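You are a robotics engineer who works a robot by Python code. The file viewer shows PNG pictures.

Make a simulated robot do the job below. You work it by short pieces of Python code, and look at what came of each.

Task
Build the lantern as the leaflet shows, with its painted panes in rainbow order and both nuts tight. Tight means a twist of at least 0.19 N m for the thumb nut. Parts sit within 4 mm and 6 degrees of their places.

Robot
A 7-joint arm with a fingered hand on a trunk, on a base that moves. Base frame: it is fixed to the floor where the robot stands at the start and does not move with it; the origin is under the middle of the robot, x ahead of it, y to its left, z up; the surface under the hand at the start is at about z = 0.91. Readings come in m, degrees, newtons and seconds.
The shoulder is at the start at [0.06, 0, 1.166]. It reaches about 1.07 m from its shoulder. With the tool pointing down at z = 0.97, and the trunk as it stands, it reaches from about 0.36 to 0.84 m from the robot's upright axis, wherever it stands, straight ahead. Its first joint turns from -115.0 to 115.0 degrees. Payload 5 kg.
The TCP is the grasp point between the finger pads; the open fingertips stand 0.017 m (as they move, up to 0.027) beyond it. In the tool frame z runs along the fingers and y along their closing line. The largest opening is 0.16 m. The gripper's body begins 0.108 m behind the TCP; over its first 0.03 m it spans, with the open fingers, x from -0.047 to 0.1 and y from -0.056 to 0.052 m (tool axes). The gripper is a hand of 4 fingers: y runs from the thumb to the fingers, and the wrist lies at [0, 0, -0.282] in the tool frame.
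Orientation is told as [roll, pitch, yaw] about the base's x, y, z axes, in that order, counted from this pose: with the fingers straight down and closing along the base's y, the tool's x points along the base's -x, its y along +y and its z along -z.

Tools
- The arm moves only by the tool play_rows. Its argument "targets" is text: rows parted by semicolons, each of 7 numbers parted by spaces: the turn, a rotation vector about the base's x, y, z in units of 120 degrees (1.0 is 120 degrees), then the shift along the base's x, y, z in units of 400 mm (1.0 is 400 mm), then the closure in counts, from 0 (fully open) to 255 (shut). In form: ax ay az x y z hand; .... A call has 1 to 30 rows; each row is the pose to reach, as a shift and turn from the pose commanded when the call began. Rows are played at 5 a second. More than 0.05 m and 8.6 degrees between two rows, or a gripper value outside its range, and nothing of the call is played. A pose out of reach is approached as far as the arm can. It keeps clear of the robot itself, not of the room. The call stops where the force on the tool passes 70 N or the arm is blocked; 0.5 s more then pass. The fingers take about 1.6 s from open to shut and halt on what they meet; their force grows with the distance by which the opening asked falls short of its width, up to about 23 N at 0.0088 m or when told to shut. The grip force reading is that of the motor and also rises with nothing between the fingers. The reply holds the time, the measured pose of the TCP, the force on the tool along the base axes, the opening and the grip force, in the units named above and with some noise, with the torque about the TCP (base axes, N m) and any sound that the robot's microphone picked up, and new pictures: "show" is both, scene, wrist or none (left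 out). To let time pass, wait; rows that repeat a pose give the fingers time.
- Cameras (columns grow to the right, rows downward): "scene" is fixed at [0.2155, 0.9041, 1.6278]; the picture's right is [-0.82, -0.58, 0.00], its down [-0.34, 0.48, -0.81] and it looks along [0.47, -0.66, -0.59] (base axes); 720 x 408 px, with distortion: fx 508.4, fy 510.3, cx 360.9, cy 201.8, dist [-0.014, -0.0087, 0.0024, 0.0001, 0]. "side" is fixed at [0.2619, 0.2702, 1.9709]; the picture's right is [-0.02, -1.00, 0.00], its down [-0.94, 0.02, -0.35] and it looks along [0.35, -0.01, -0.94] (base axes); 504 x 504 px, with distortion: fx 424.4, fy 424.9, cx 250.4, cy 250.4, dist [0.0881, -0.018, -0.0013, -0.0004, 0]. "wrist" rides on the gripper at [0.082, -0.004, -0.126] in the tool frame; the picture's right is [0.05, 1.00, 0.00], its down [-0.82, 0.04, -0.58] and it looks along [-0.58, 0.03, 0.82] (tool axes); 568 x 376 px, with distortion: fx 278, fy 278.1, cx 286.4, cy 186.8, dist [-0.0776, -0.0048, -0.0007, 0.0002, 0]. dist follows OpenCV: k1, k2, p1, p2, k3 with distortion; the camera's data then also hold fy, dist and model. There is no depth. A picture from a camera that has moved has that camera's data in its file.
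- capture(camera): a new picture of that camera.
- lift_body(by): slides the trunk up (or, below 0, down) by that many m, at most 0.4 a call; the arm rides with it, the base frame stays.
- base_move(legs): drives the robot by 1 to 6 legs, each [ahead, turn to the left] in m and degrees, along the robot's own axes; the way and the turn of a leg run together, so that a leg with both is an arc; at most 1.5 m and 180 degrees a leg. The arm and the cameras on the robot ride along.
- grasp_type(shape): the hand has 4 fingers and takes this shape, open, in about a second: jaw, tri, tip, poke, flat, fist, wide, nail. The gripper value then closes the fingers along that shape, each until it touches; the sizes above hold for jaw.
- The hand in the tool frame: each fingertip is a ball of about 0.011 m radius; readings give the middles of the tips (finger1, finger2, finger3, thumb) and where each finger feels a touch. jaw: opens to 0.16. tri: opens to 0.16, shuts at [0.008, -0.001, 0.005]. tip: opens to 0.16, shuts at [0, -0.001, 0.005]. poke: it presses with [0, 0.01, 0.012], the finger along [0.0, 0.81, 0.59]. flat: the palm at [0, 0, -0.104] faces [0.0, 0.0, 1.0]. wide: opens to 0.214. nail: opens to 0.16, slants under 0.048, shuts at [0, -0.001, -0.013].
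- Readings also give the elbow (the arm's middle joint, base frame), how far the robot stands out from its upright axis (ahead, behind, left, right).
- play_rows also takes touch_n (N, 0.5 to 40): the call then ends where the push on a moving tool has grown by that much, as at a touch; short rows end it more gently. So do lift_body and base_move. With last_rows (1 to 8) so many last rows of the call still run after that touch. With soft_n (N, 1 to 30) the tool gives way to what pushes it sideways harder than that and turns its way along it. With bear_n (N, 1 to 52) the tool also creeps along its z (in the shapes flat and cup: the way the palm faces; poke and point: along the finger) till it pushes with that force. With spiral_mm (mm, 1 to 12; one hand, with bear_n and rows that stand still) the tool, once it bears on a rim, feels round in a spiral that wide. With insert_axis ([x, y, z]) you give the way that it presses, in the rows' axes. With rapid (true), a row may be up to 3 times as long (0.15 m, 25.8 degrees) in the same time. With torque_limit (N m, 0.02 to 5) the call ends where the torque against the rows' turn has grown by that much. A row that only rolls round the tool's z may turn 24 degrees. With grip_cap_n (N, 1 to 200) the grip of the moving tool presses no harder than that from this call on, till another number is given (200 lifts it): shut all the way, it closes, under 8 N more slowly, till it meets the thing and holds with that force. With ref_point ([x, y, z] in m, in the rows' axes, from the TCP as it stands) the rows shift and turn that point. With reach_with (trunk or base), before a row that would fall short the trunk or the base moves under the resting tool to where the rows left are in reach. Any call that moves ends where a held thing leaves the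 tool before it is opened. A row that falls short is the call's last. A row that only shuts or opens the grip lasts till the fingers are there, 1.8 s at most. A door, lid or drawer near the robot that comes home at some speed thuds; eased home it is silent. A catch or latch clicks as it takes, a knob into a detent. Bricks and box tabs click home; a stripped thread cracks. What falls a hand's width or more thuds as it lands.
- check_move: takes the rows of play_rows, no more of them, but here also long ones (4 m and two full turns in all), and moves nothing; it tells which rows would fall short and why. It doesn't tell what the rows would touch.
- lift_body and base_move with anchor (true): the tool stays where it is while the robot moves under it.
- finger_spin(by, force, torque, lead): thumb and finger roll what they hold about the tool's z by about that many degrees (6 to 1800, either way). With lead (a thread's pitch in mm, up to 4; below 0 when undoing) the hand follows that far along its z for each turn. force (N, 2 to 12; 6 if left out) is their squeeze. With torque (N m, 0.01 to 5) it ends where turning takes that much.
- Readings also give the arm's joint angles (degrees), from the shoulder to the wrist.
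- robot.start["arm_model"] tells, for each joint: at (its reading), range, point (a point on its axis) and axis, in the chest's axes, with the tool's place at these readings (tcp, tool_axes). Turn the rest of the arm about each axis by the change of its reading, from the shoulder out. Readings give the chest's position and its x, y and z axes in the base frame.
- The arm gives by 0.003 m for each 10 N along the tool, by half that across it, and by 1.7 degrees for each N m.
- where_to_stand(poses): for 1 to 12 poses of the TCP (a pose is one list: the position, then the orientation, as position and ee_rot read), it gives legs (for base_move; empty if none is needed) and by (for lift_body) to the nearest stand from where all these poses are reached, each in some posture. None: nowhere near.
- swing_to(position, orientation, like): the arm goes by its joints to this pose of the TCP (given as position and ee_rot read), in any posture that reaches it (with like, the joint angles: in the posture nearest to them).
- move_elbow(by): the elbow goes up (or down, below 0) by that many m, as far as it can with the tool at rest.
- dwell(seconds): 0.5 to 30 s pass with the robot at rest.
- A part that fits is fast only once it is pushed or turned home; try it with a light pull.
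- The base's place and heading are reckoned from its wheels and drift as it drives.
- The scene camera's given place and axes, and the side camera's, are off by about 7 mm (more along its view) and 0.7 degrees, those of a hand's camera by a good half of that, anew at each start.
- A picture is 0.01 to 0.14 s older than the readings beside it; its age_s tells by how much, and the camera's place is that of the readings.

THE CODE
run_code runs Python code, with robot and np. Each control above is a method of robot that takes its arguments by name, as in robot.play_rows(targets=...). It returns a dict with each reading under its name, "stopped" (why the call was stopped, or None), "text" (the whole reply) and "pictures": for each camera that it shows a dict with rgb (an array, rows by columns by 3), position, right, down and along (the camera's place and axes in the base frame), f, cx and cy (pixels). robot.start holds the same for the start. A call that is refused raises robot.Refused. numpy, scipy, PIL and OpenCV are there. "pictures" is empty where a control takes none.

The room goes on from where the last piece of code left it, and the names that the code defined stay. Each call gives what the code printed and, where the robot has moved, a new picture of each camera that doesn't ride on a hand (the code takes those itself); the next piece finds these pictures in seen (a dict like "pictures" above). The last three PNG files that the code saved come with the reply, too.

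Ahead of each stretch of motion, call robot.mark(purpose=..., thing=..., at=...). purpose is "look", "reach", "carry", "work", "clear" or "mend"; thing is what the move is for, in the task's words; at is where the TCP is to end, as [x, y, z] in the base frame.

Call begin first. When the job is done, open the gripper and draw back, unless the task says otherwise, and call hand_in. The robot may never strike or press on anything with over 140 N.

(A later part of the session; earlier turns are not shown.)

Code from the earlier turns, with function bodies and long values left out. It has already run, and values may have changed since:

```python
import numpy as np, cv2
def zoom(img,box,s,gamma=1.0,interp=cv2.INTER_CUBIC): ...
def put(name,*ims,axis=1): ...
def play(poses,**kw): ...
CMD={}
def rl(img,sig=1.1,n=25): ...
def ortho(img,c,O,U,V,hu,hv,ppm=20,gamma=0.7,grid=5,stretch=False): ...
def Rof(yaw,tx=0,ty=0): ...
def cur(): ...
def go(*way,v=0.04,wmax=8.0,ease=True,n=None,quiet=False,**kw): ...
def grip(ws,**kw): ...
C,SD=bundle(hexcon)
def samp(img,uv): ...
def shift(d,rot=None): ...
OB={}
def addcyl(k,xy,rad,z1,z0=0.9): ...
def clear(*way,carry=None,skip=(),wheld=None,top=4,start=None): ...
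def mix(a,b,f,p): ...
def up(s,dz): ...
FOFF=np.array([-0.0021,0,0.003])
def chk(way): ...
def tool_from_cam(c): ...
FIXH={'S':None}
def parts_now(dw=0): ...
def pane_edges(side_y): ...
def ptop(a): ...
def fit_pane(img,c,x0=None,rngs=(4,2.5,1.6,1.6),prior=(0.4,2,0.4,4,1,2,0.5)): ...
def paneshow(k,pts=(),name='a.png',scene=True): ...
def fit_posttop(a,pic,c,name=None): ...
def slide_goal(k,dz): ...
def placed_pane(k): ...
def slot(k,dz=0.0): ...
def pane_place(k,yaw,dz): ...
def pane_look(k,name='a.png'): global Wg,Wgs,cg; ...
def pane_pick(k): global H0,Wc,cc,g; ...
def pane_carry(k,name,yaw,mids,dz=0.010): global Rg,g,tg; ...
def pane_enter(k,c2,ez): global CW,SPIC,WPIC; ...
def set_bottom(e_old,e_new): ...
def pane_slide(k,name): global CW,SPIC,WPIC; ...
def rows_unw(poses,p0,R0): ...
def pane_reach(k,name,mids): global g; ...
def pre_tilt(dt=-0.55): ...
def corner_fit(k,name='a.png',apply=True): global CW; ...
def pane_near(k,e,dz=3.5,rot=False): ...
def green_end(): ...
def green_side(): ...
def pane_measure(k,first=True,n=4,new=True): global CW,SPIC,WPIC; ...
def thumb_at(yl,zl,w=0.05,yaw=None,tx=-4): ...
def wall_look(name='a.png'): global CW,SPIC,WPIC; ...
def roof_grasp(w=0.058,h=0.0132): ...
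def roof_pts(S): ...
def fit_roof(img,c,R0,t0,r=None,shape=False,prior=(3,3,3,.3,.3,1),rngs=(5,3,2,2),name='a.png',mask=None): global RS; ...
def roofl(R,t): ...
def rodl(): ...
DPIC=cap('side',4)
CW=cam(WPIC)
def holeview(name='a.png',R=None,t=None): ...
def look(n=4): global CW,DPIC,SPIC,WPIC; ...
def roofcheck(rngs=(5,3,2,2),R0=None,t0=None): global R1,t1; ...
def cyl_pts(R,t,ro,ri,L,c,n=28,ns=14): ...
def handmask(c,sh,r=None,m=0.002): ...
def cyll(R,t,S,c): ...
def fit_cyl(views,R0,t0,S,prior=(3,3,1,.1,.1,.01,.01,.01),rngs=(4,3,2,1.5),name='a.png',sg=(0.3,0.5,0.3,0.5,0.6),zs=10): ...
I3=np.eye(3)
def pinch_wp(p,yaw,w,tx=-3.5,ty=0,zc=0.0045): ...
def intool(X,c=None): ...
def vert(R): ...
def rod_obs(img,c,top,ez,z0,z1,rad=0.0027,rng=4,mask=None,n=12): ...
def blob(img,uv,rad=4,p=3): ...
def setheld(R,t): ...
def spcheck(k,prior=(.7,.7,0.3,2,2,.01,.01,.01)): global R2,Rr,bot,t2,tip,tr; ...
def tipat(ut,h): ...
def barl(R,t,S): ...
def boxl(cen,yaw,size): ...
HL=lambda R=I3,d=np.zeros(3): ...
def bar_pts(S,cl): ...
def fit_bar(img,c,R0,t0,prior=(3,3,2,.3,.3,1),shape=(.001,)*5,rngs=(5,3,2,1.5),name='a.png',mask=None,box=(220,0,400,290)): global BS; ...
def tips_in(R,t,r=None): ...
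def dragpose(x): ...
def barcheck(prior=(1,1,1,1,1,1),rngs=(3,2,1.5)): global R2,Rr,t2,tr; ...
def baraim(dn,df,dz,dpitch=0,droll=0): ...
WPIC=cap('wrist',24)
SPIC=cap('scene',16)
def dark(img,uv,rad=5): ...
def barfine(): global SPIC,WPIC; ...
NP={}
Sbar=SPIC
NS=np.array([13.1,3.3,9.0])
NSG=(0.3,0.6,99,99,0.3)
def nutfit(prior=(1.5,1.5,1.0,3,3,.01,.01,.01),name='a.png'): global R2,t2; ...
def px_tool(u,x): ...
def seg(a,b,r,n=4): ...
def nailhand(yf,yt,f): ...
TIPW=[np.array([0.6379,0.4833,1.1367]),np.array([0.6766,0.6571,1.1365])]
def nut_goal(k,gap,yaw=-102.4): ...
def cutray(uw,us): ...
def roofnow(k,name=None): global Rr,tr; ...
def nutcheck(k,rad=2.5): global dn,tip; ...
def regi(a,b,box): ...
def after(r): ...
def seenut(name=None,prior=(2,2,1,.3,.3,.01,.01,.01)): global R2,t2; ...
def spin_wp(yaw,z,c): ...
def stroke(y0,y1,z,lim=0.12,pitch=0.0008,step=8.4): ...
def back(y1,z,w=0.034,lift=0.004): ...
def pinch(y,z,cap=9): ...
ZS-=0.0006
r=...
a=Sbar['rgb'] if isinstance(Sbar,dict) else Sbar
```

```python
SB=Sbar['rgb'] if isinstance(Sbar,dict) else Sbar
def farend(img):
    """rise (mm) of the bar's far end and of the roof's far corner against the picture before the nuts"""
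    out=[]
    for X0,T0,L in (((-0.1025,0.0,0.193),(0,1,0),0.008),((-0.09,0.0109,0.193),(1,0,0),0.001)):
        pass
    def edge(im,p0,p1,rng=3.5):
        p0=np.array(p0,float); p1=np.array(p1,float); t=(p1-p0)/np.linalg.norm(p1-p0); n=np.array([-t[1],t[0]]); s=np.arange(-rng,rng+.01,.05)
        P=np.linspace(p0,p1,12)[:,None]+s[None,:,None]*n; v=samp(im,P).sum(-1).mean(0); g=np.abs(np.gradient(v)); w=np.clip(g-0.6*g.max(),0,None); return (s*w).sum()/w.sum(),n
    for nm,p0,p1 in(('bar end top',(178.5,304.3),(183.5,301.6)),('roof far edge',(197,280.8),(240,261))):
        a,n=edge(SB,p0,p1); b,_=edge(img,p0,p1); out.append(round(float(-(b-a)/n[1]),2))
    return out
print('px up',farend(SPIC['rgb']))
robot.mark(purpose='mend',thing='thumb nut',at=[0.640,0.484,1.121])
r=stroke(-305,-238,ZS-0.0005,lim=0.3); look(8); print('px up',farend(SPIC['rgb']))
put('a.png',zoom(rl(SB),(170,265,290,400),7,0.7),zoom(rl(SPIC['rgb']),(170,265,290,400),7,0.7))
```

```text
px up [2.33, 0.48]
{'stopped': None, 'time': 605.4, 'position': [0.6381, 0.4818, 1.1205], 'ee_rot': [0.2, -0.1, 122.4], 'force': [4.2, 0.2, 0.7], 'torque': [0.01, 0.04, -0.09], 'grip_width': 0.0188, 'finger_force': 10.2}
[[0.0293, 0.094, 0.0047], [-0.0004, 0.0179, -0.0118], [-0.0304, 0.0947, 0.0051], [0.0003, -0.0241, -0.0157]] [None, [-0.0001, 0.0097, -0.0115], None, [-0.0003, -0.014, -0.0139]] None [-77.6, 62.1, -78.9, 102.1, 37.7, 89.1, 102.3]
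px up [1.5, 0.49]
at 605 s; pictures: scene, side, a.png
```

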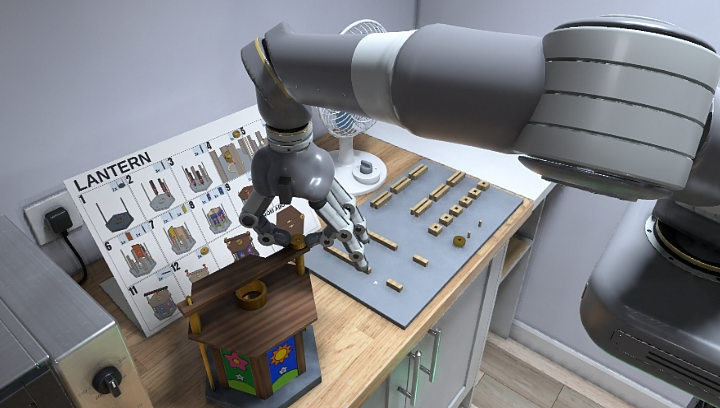

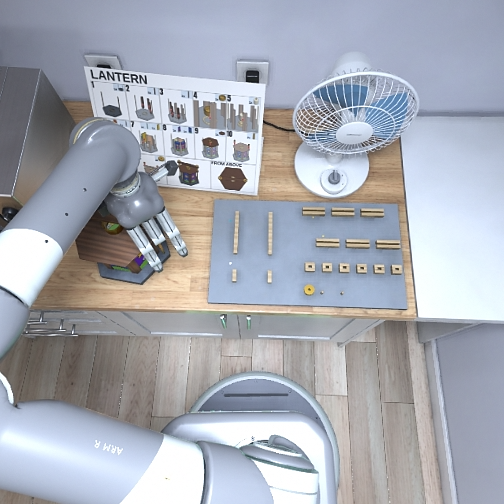

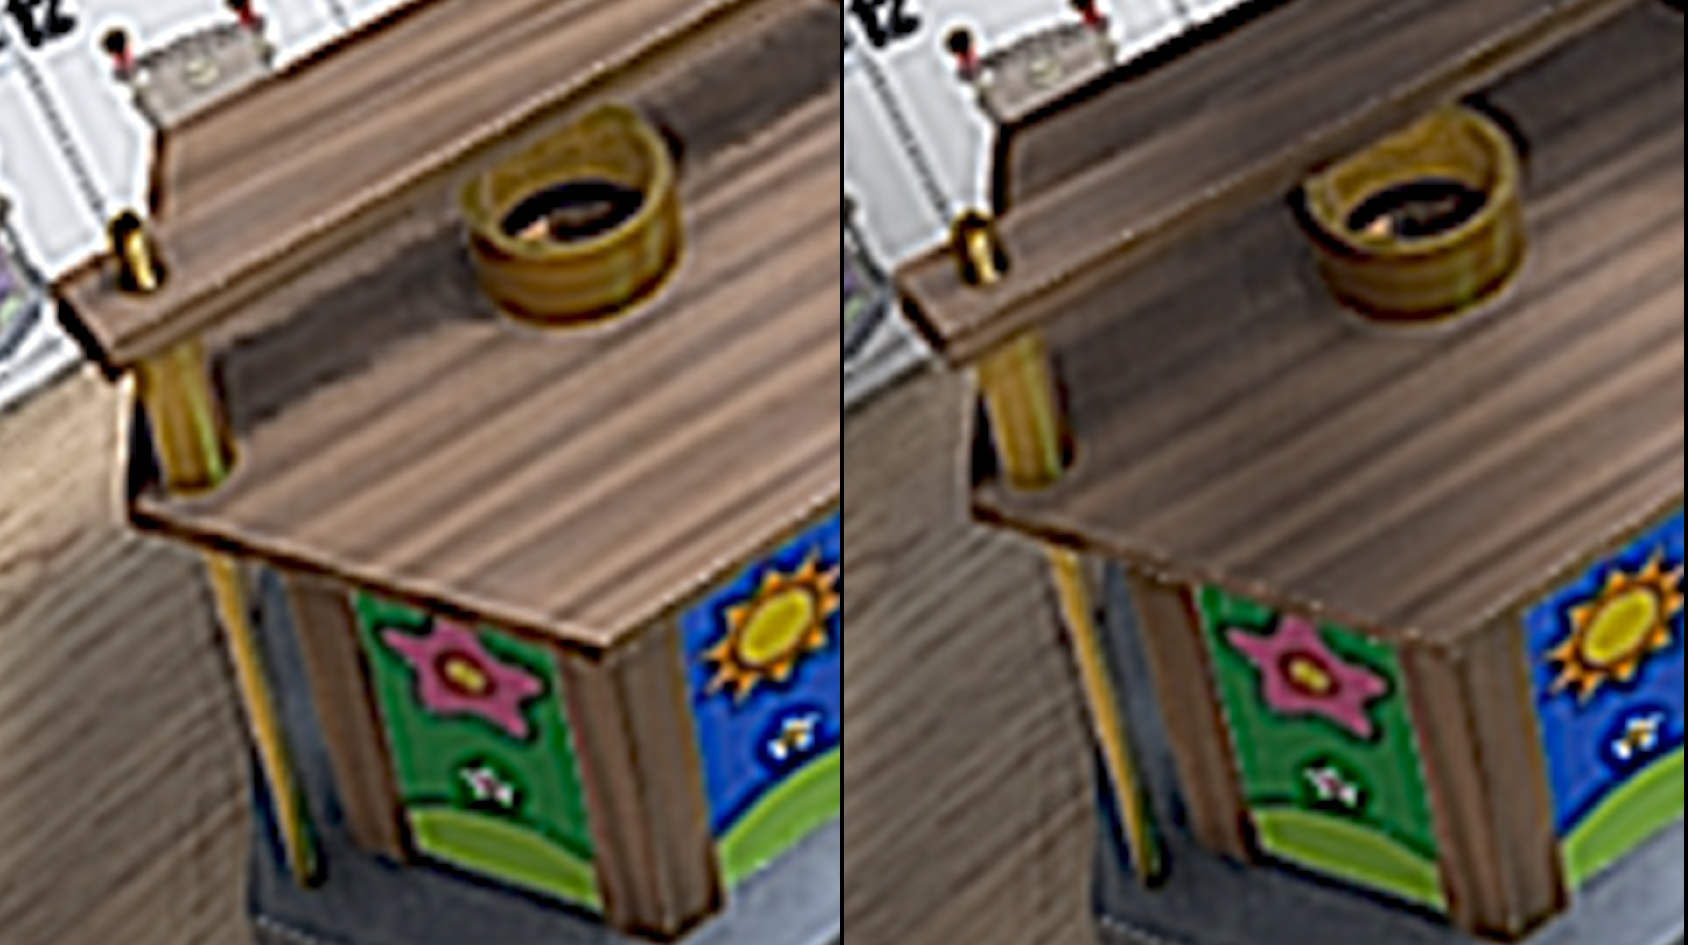

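```python
r=stroke(-238,-138,ZS-0.0002,lim=0.3); look(8); print('px up',farend(SPIC['rgb']))
put('a.png',zoom(rl(SB),(170,265,290,400),7,0.7),zoom(rl(SPIC['rgb']),(170,265,290,400),7,0.7))
put('b.png',zoom(rl(WPIC['rgb']),(190,110,390,260),8,0.7))
```

```text
{'stopped': None, 'time': 608.1, 'position': [0.6412, 0.4817, 1.1217], 'ee_rot': [0.2, 0.0, -137.6], 'force': [0.5, 2.3, 1.0], 'torque': [-0.03, -0.02, -0.01], 'grip_width': 0.0191, 'finger_force': 9.8}
[[0.0293, 0.094, 0.0047], [-0.0004, 0.0179, -0.0118], [-0.0304, 0.0947, 0.0051], [0.0003, -0.0241, -0.0157]] [None, [0.0005, 0.0099, -0.0125], None, [-0.0004, -0.0141, -0.0135]] None [-67.7, 43.5, -56.4, 101.9, 23.3, 68.4, 22.6]
px up [0.71, 0.05]
at 608 s; pictures: scene, side, a.png, b.png
```

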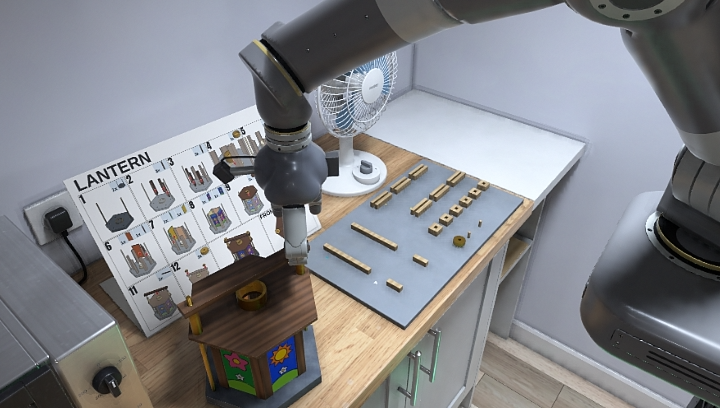

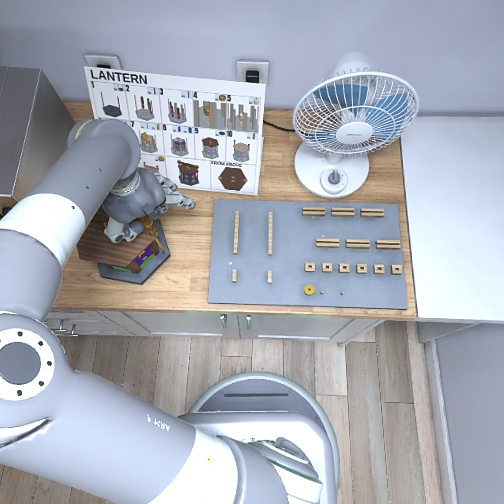

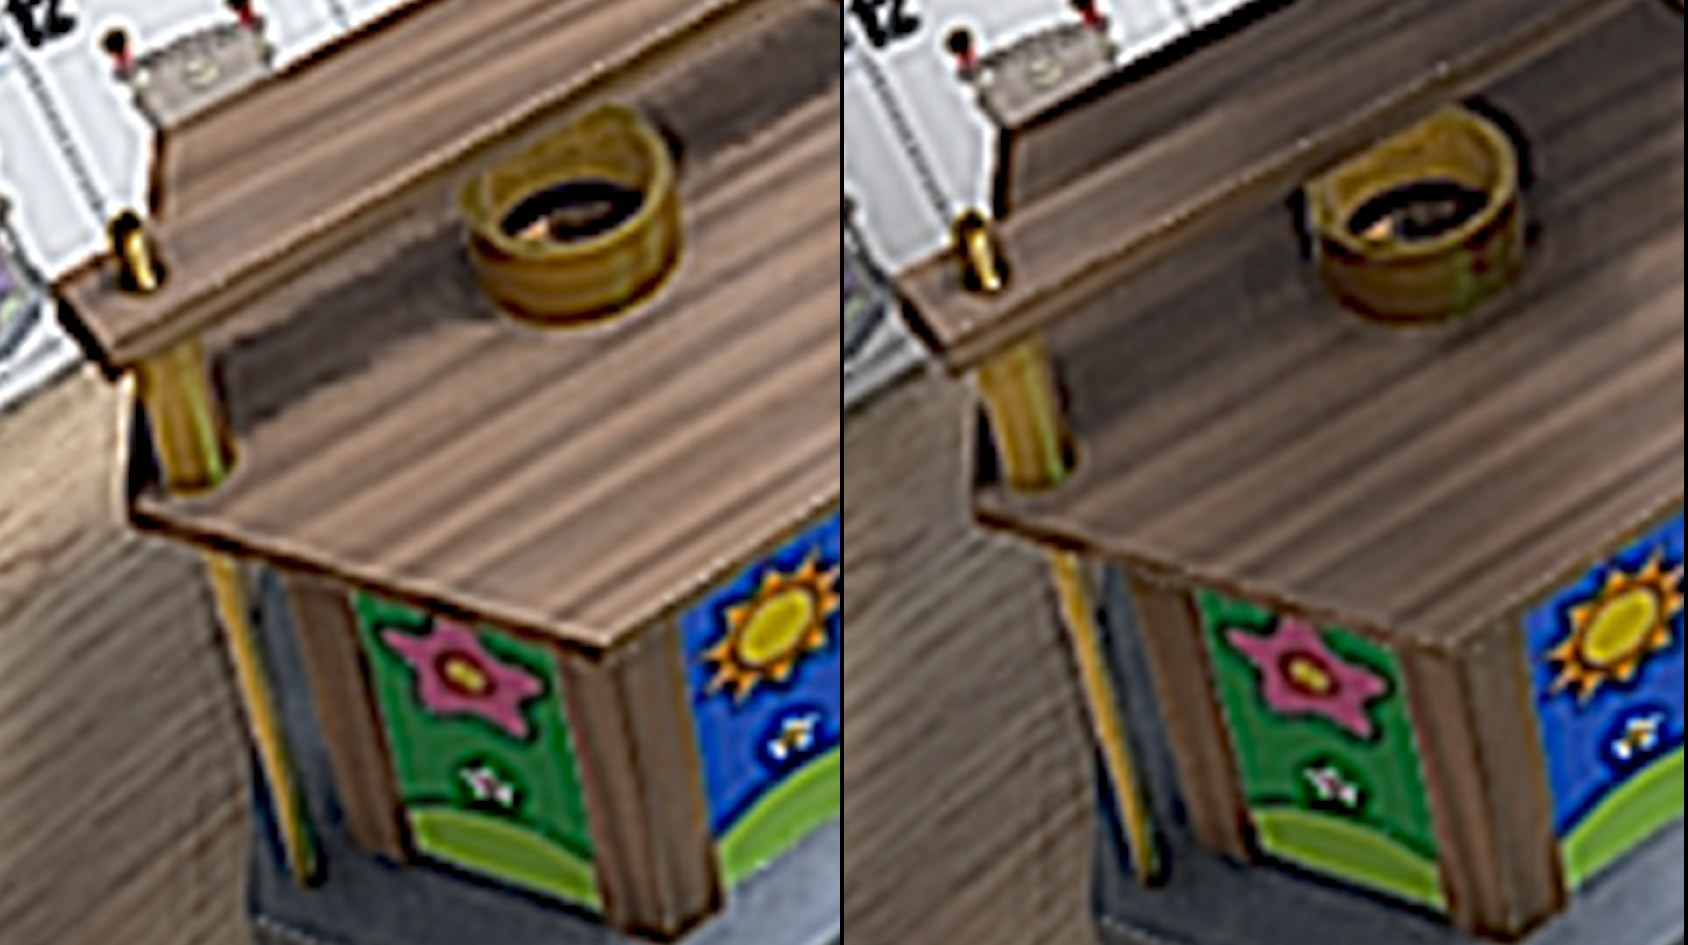

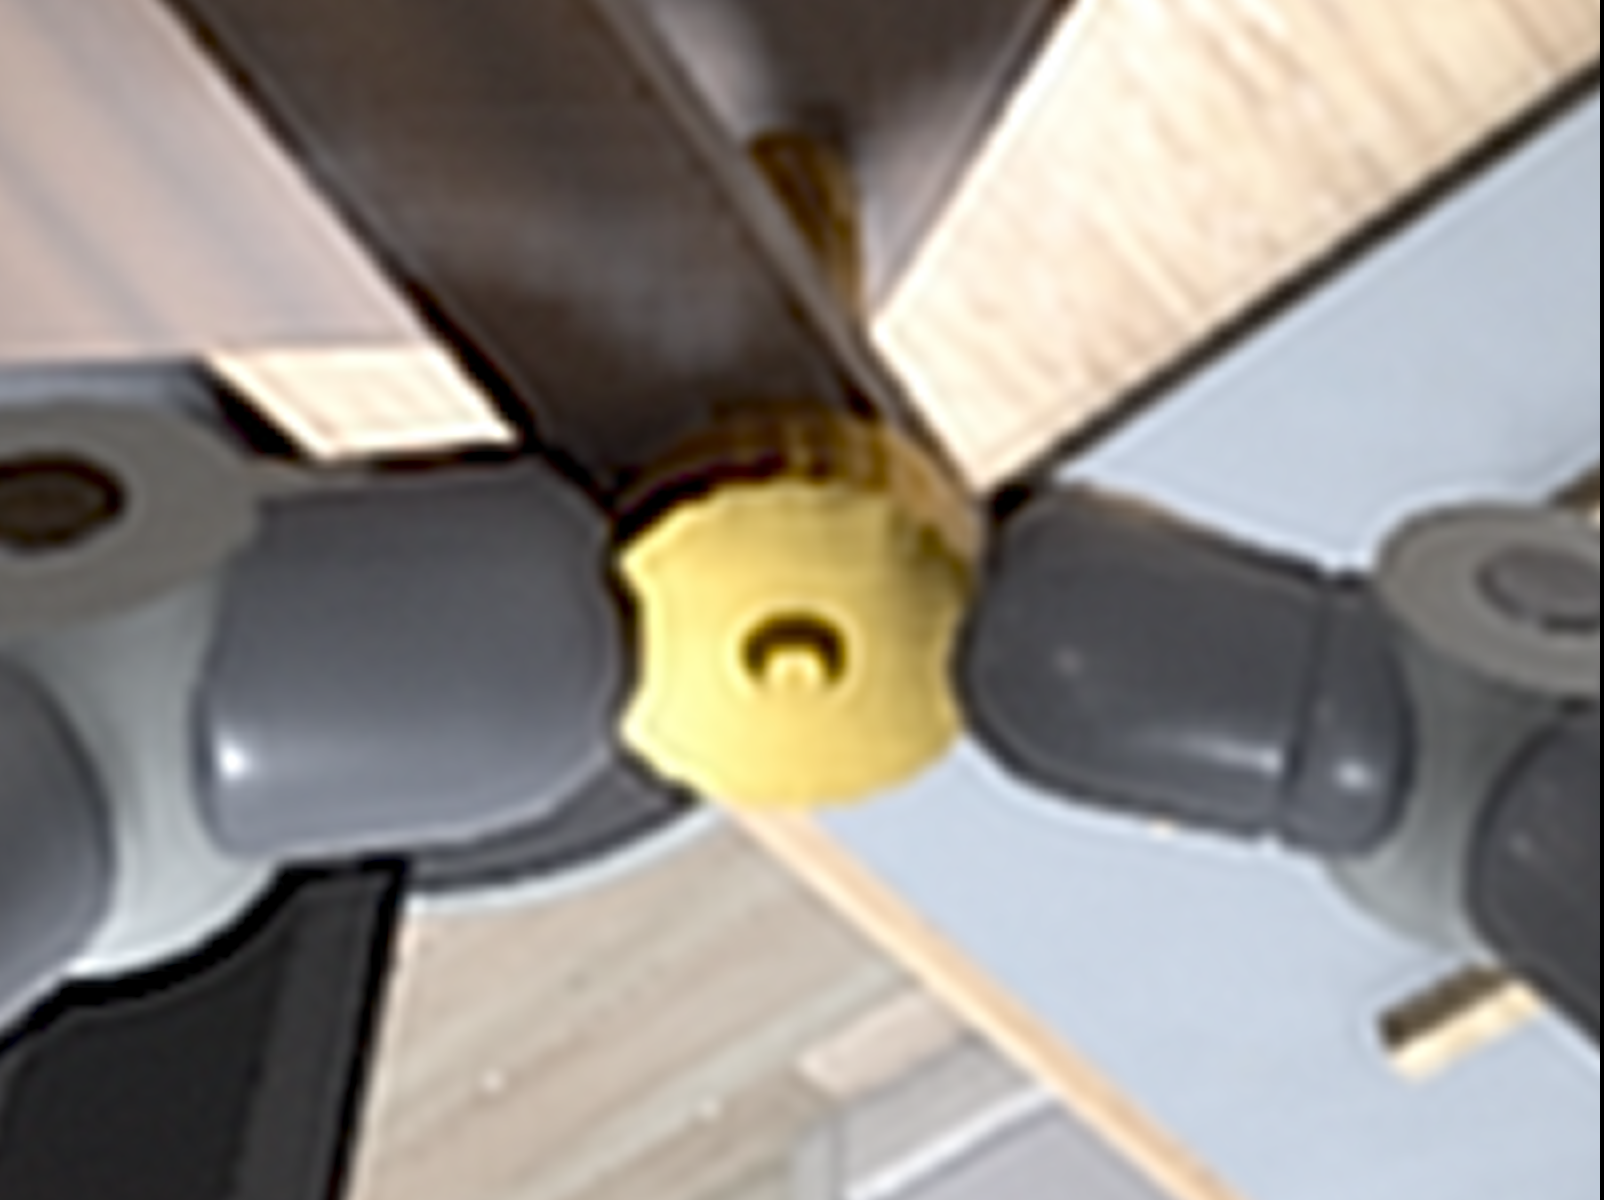

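```python
print(list(OB.keys())); print(NP)
NB=np.array([0.5300,0.1126,0.9345])
SO=np.concatenate([nailhand(28.4,31.3,0)]); SC=np.concatenate([nailhand(19,24,0),nailhand(19,24,0.3)])
for yaw in(-50,-55,-60,-64,-68,-72,-76,-225,-232,-240,-248,-255):
    R=Rof(yaw,0,0); p=NB-R@(FOFF+[0,-0.0015,-0.0163]); out={}
    for S in(SO,SC):
        P=p+(S[:,:3]*1e-3+FOFF)@R.T
        for k,f in OB.items():
            if k in('nutB','table','nutA','tray'): continue
            out[k]=min(out.get(k,9),(f(P)-S[:,3]*1e-3).min())
    print(yaw,[(k,round(v*1e3,1)) for k,v in sorted(out.items(),key=lambda kv:kv[1])[:4]])
put('a.png',ortho(rl(DPIC['rgb']),C['D'],np.array([0.58,0.15,0.932]),[0,-1,0],[1,0,0],120,100,ppm=6,grid=10))
```

```text
['rod0', 'rod180', 'fan', 'leaflet', 'oven', 'table', 'base', 'nutA', 'nutB', 'post120', 'post60', 'knobs', 'post0', 'post180', 'post300', 'post240', 'blkA', 'blkB', 'hold0', 'hold1', 'hold2', 'hold3', 'hold4', 'hold5', 'Lred', 'Lora', 'Lyel', 'Lgrn', 'Lblu', 'Lpur', 'roof', 'chim', 'bar', 'sp180', 'sp0', 'ph0', 'ph1', 'ph2', 'ph3', 'ph4', 'ph5', 'fanknob', 'rail1', 'rail2', 'pinA', 'pinB']
{'nutA': array([0.5322, 0.3252, 0.934 ]), 'nutB': array([0.53  , 0.1126, 0.9339])}
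-50 [('blkB', np.float64(2.6)), ('rail2', np.float64(3.2)), ('pinA', np.float64(4.4)), ('hold0', np.float64(14.0))]
-55 [('rail2', np.float64(-6.1)), ('pinA', np.float64(6.6)), ('blkB', np.float64(10.1)), ('hold0', np.float64(10.1))]
-60 [('rail2', np.float64(-8.9)), ('hold0', np.float64(6.3)), ('pinA', np.float64(8.5)), ('blkB', np.float64(16.1))]
-64 [('rail2', np.float64(-2.6)), ('hold0', np.float64(3.2)), ('pinA', np.float64(10.1)), ('blkB', np.float64(22.0))]
-68 [('hold0', np.float64(0.1)), ('rail2', np.float64(4.2)), ('pinA', np.float64(11.7)), ('blkB', np.float64(28.5))]
-72 [('hold0', np.float64(-3.1)), ('rail2', np.float64(11.4)), ('pinA', np.float64(13.2)), ('ph3', np.float64(25.1))]
-76 [('hold0', np.float64(-6.0)), ('pinA', np.float64(14.7)), ('ph3', np.float64(18.2)), ('rail2', np.float64(19.0))]
-225 [('pinA', np.float64(2.4)), ('hold0', np.float64(16.8)), ('pinB', np.float64(27.4)), ('blkB', np.float64(38.4))]
-232 [('pinA', np.float64(5.9)), ('hold0', np.float64(11.2)), ('pinB', np.float64(36.4)), ('blkB', np.float64(43.3))]
-240 [('hold0', np.float64(4.6)), ('pinA', np.float64(9.2)), ('hold1', np.float64(42.9)), ('pinB', np.float64(44.2))]
-248 [('hold0', np.float64(-1.9)), ('pinA', np.float64(12.1)), ('hold1', np.float64(39.3)), ('pinB', np.float64(52.4))]
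-255 [('hold0', np.float64(-7.5)), ('pinA', np.float64(14.6)), ('hold1', np.float64(35.4)), ('pinB', np.float64(60.2))]
at 608 s; pictures: a.png
```

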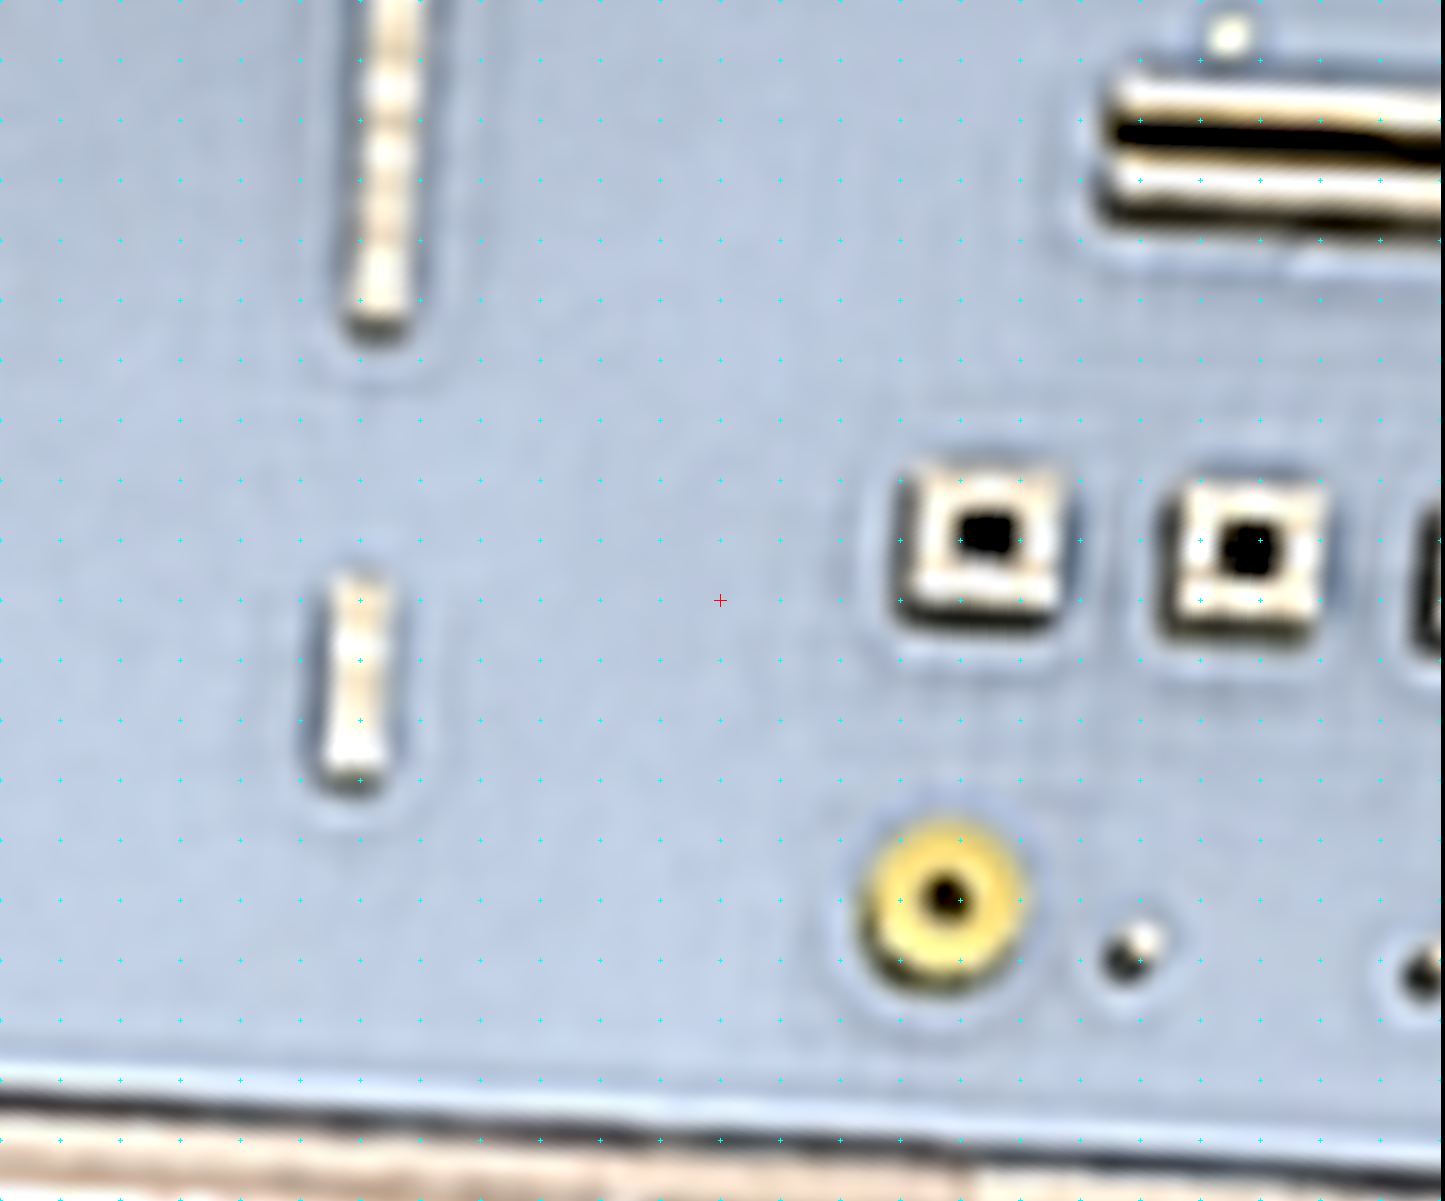

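```python
OB.pop('nutA',None); addcyl('nut0',TIPW[0][:2],0.0135,1.137,1.12)
FIXH['S']=nailhand(28.4,31.3,0); c38=196
R=Rof(-235,0,0); gB=np.r_[NB-R@(FOFF+[0,-0.0015,-0.0163])+[0,0,0.045],-235,0,0,c38]
s0=cur(); s0[6]=c38
way=[up(s0,0.022),mix(s0,gB,0.12,[0.630,0.445,1.158]),mix(s0,gB,0.45,[0.585,0.32,1.12]),mix(s0,gB,0.85,[0.543,0.17,1.03]),mix(s0,gB,1,gB[:3]+[0.001,0.008,0.022]),gB]
print(gB.round(4)); clear(*way[1:],start=way[0],top=6); chk(way+[up(gB,-0.045)])
```

```text
[   0.53      0.11      0.9662 -235.        0.        0.      196.    ]
clear: hand-nut0 10mm @0.00 [-2.0, -31.0, -11.0]; hand-rod0 18mm @0.01 [-2.0, -31.0, -11.0]; hand-bar 24mm @0.00 [-2.0, 28.0, -9.0]; hand-pinA 28mm @0.99 [-2.0, 28.0, -9.0]; hand-nutB 31mm @0.99 [-2.0, 28.0, -9.0]; hand-sp0 35mm @0.00 [-2.0, -31.0, -11.0]
every row is in reach
at 608 s; pictures: scene, side
```

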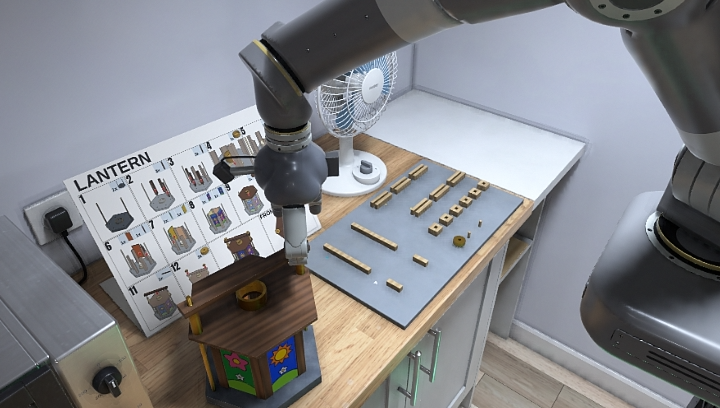

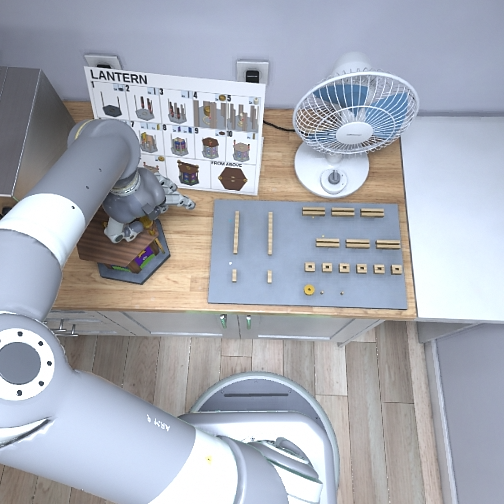

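```python
robot.mark(purpose='clear',thing='thumb nut',at=[float(v) for v in way[0][:3]])
r=play([(CMD['p'],CMD['R'],c38)],grip_cap_n=200); print(r['grip_width'],r.get('touch'))
robot.mark(purpose='reach',thing='second thumb nut',at=[0.530,0.110,0.921])
r=go(*way,v=0.034,ease='soft'); print(r['fingertips'],r['joint angles'],r['elbow'])
look(8); Snut1=SPIC; print('px up',farend(SPIC['rgb']))
R1,t1,_=fit_cyl([(WPIC['rgb'],CW,None)],I3,NB,NS,prior=(4,4,.7,.1,.1,.01,.01,.01),rngs=(7,4,3,2,1.5),name='b.png',sg=NSG)
e=intool(t1); print(e.round(1))
put('a.png',zoom(rl(WPIC['rgb']),(0,0,568,376),2.8,0.7))
```

```text
0.0376 None
{'stopped': None, 'time': 614.0, 'position': [0.5305, 0.1078, 0.9663], 'ee_rot': [0.0, -0.2, 125.3], 'force': [0.4, -1.0, 0.6], 'torque': [-0.01, -0.01, 0.0], 'grip_width': 0.0376, 'finger_force': 0.1}
[[0.0298, 0.124, -0.0141], [-0.0003, 0.0289, -0.0123], [-0.0301, 0.1236, -0.0144], [0.0001, -0.0314, -0.0147]] [-34.2, 59.9, -60.8, 127.7, 63.7, 58.9, 46.2] [0.4544, 0.4066, 1.4956]
px up [0.86, 0.05]
cyl fit [-0.36  2.09 -1.13 -0.01 -0.01 -0.   -0.    0.  ] sd [0.16 0.2  0.44 0.1  0.1  0.01 0.01 0.01] n [42] med [0.12] t [0.5296 0.1147 0.9334]
[-4.2 -2.  31.4]
at 614 s; pictures: scene, side, b.png, a.png
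```

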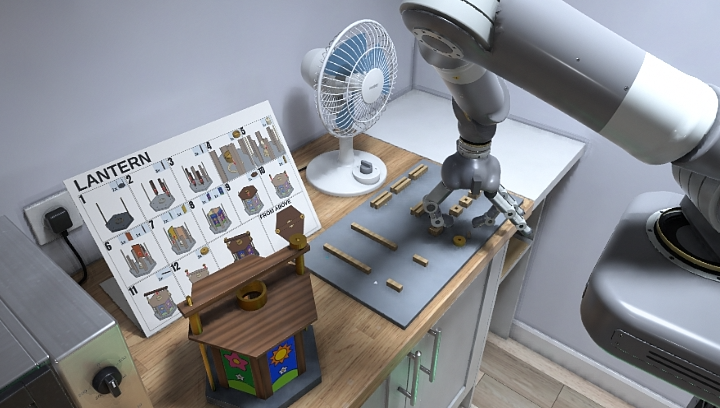

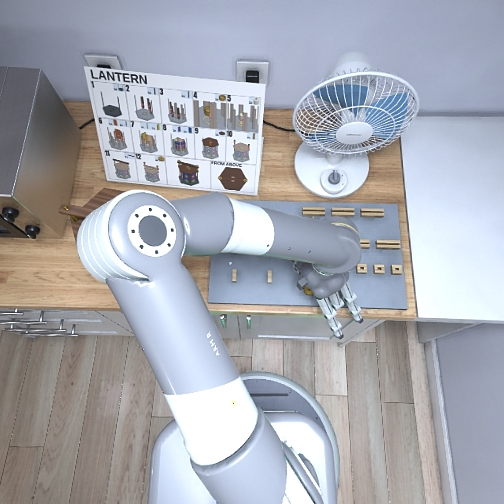

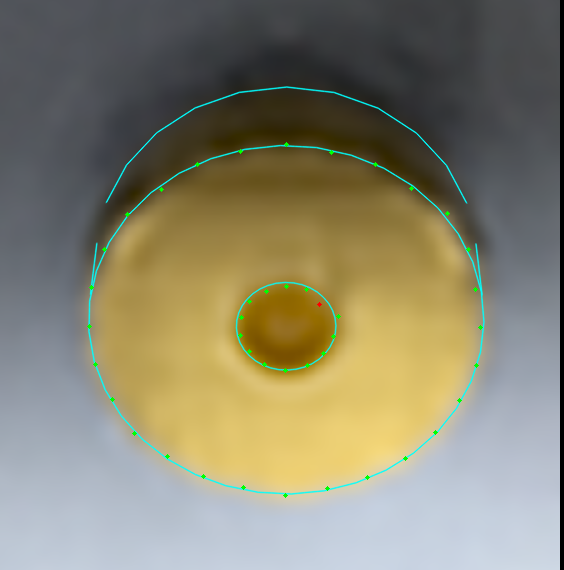

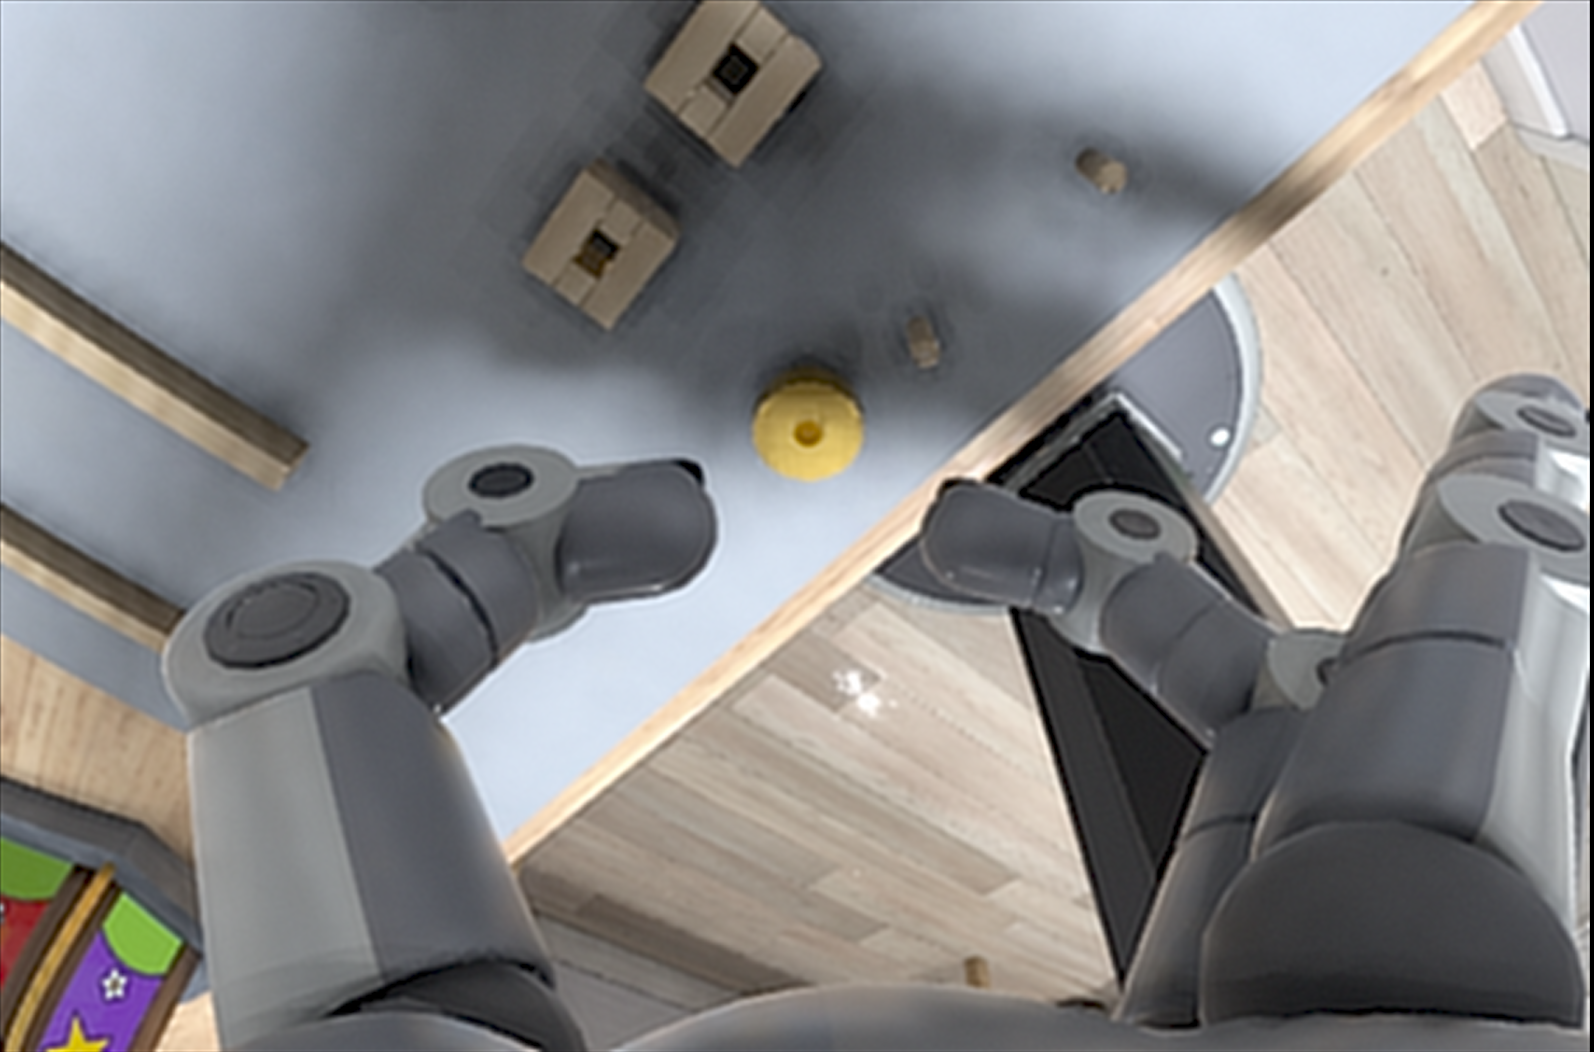

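```python
p,Rt=tool_from_cam(CW); d=Rt@np.array([-3.5,e[1]+1.4,0])*1e-3
g1=shift([d[0],d[1],-0.018]); g2=up(g1,-0.020)
r=go(g1,g2,v=0.016,touch_n=4)
look(6)
m=handmask(CW,WPIC['rgb'].shape,m=-0.001)
R1,t1,_=fit_cyl([(WPIC['rgb'],CW,m)],I3,t1+[0,0,0.0006],NS,prior=(3,3,.7,.1,.1,.01,.01,.01),name=None,sg=NSG)
e=intool(t1); print(e.round(1),r.get('touch'))
put('a.png',zoom(rl(WPIC['rgb']),(140,60,440,260),6,0.7))
```

```text
{'stopped': None, 'time': 616.0, 'position': [0.5273, 0.1114, 0.9267], 'ee_rot': [0.0, -0.2, 125.3], 'force': [-0.4, 0.2, 0.2], 'torque': [0.0, 0.03, 0.0], 'grip_width': 0.0376, 'finger_force': 0.0}
cyl fit [-0.83  1.89  0.01 -0.01 -0.02 -0.   -0.    0.  ] sd [0.14 0.18 0.32 0.1  0.1  0.01 0.01 0.01] n [40] med [0.11] t [0.5288 0.1166 0.934 ]
[ 0.1 -2.4 -8.8] None
at 616 s; pictures: scene, side, a.png
```

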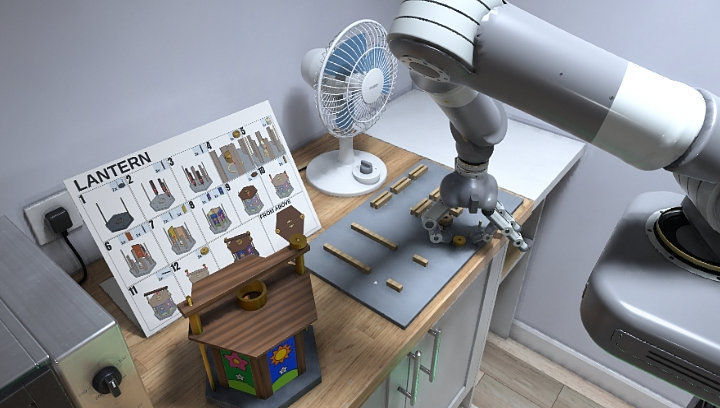

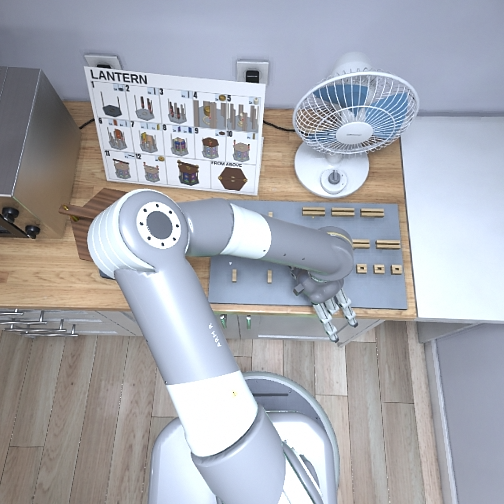

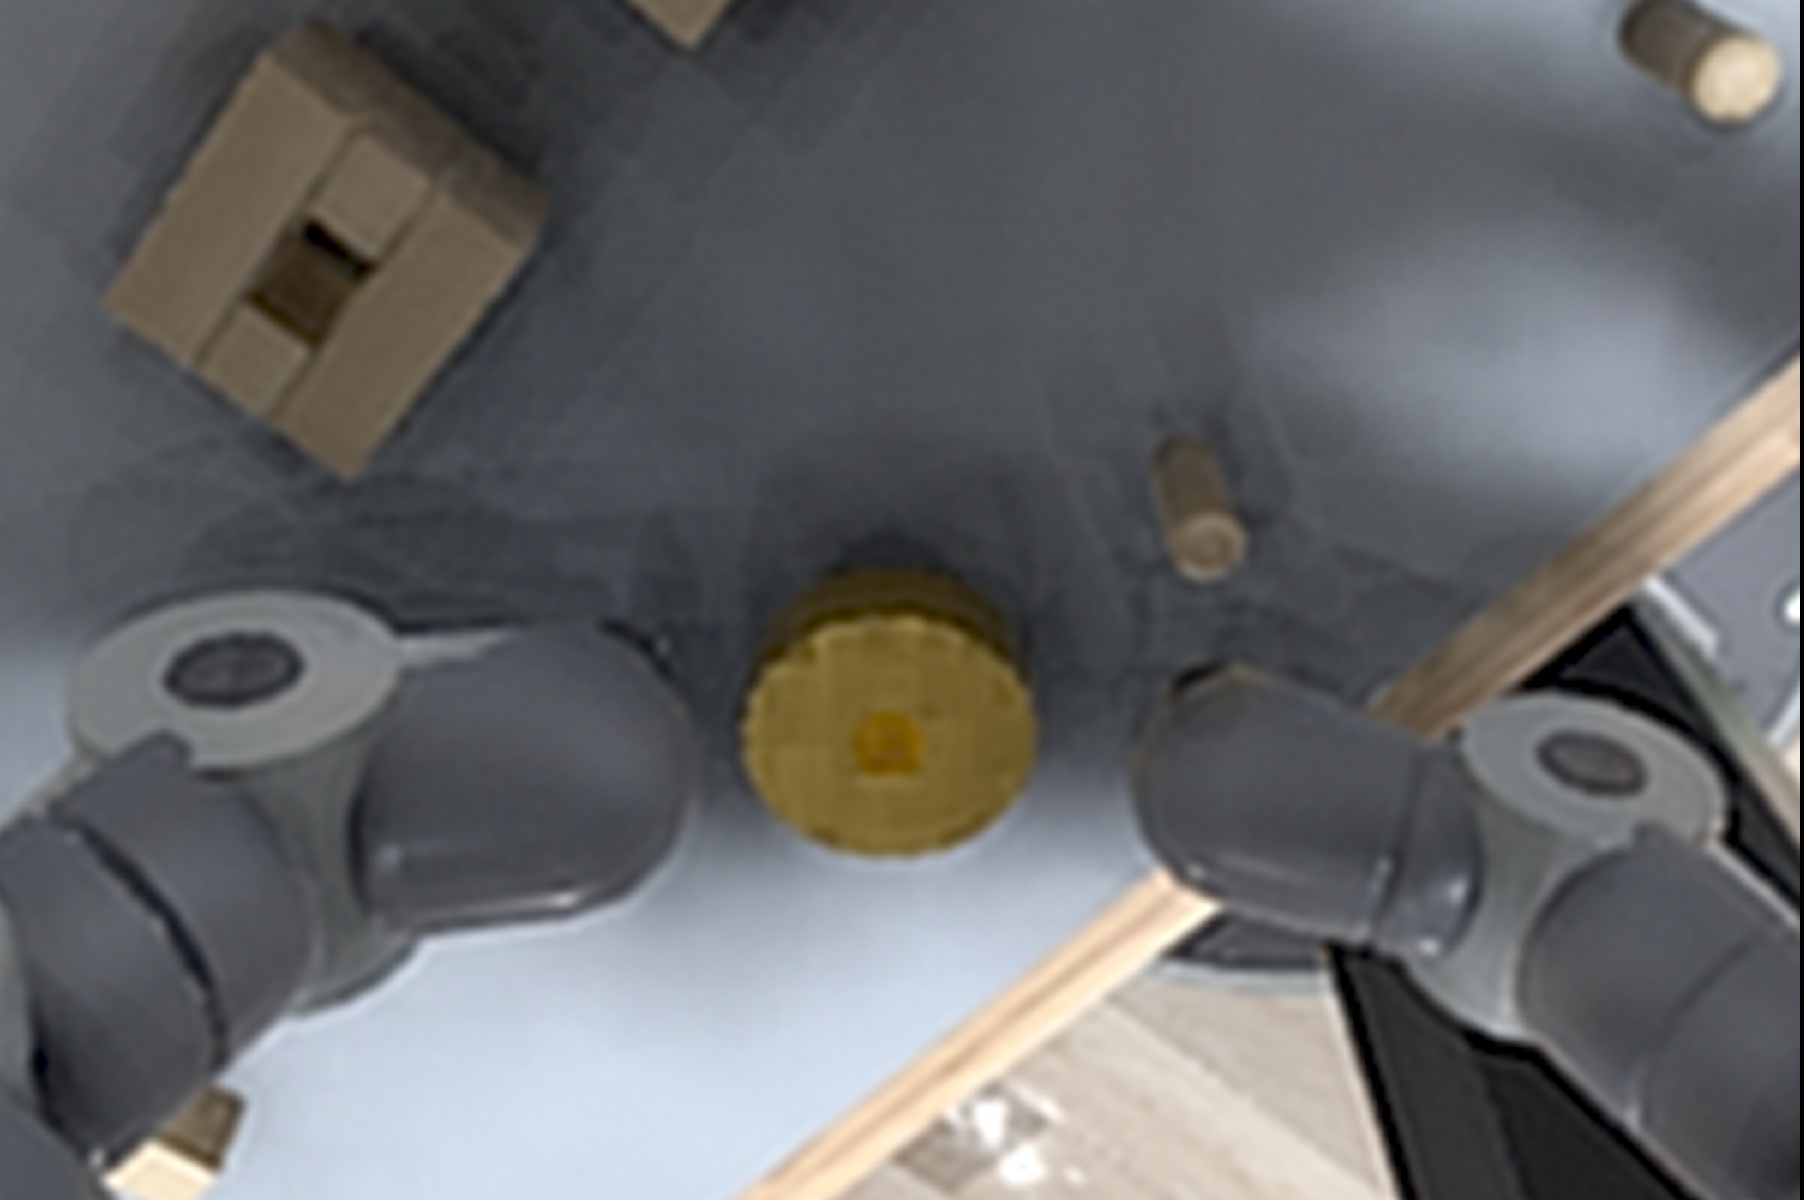

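```python
r=go(shift([0,0,-0.012]),n=8,touch_n=3); print(r['fingertips'],r.get('touch'))
look(4); m=handmask(CW,WPIC['rgb'].shape,m=-0.001)
R1,t1,_=fit_cyl([(WPIC['rgb'],CW,m)],I3,t1,NS,prior=(3,3,1,.1,.1,.01,.01,.01),name=None,sg=NSG); e=intool(t1); print(e.round(1))
if r['stopped'] and e[2]<-15 and abs(e[0])<1.8:
    r=grip([0,0,0],grip_cap_n=6,bear_n=3); setheld(R1,t1)
    if 0.017<r['grip_width']<0.026:
        robot.mark(purpose='carry',thing='second thumb nut',at=[0.677,0.657,1.127])
        r=go(shift([0,0,0.032]),n=4); print(r['fingertips'],r.get('touch'))
        look(6); nutfit(name='b.png')
put('a.png',zoom(rl(WPIC['rgb']),(140,90,440,260),6,0.7))
```

```text
{'stopped': "stopped in row 7: the force on the tool changed by as much as was asked; the commanded pose now lies on the row's line, as far along as the tool got", 'time': 617.9, 'position': [0.5269, 0.1138, 0.9201], 'ee_rot': [0.1, -0.2, 125.4], 'force': [-0.5, -0.6, 1.6], 'torque': [-0.01, 0.03, 0.0], 'grip_width': 0.0372, 'finger_force': 0.1}
[[0.0298, 0.124, -0.0141], [-0.0003, 0.0289, -0.0123], [-0.0301, 0.1236, -0.0144], [0.0001, -0.0314, -0.0147]] [None, [0.0017, 0.0232, -0.0005], None, None]
cyl fit [-0.2  -2.02  0.5  -0.01 -0.03  0.   -0.    0.  ] sd [0.15 0.19 0.33 0.1  0.1  0.01 0.01 0.01] n [40] med [0.25] t [0.5286 0.1146 0.9345]
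[  0.6  -1.9 -16. ]
{'stopped': None, 'time': 619.8, 'position': [0.5278, 0.1135, 0.92], 'ee_rot': [0.0, -0.1, 125.4], 'force': [0.1, -0.1, 2.8], 'torque': [0.02, -0.05, -0.01], 'grip_width': 0.0222, 'finger_force': 5.9}
[[0.0305, 0.1028, 0.0005], [-0.0001, 0.0198, -0.0129], [-0.03, 0.1075, 0.0002], [0.0004, -0.0248, -0.0151]] {'touch': [None, [-0.001, 0.0124, -0.0112], None, [0.0008, -0.0176, -0.0101]]}
{'stopped': None, 'time': 621.1, 'position': [0.5268, 0.1113, 0.9511], 'ee_rot': [-0.1, -0.2, 125.2], 'force': [1.0, 0.8, -0.4], 'torque': [-0.01, 0.01, 0.0], 'grip_width': 0.0221, 'finger_force': 6.5}
[[0.0301, 0.0945, 0.0045], [-0.0004, 0.0202, -0.0124], [-0.0306, 0.1054, 0.0003], [0.0004, -0.0249, -0.0143]] [None, [-0.0014, 0.0107, -0.0118], None, [0.0015, -0.0135, -0.0146]]
cyl fit [-0.77  0.32 -0.67  0.11 -0.7  -0.   -0.    0.  ] sd [0.32 0.37 0.66 0.7  0.65 0.01 0.01 0.01] n [34] med [0.23] t [0.5271 0.116  0.9645]
in tool [ -0.1  -1.5 -15.4] tilt [-0.8 -0.1]
at 621 s; pictures: scene, side, b.png, a.png
```

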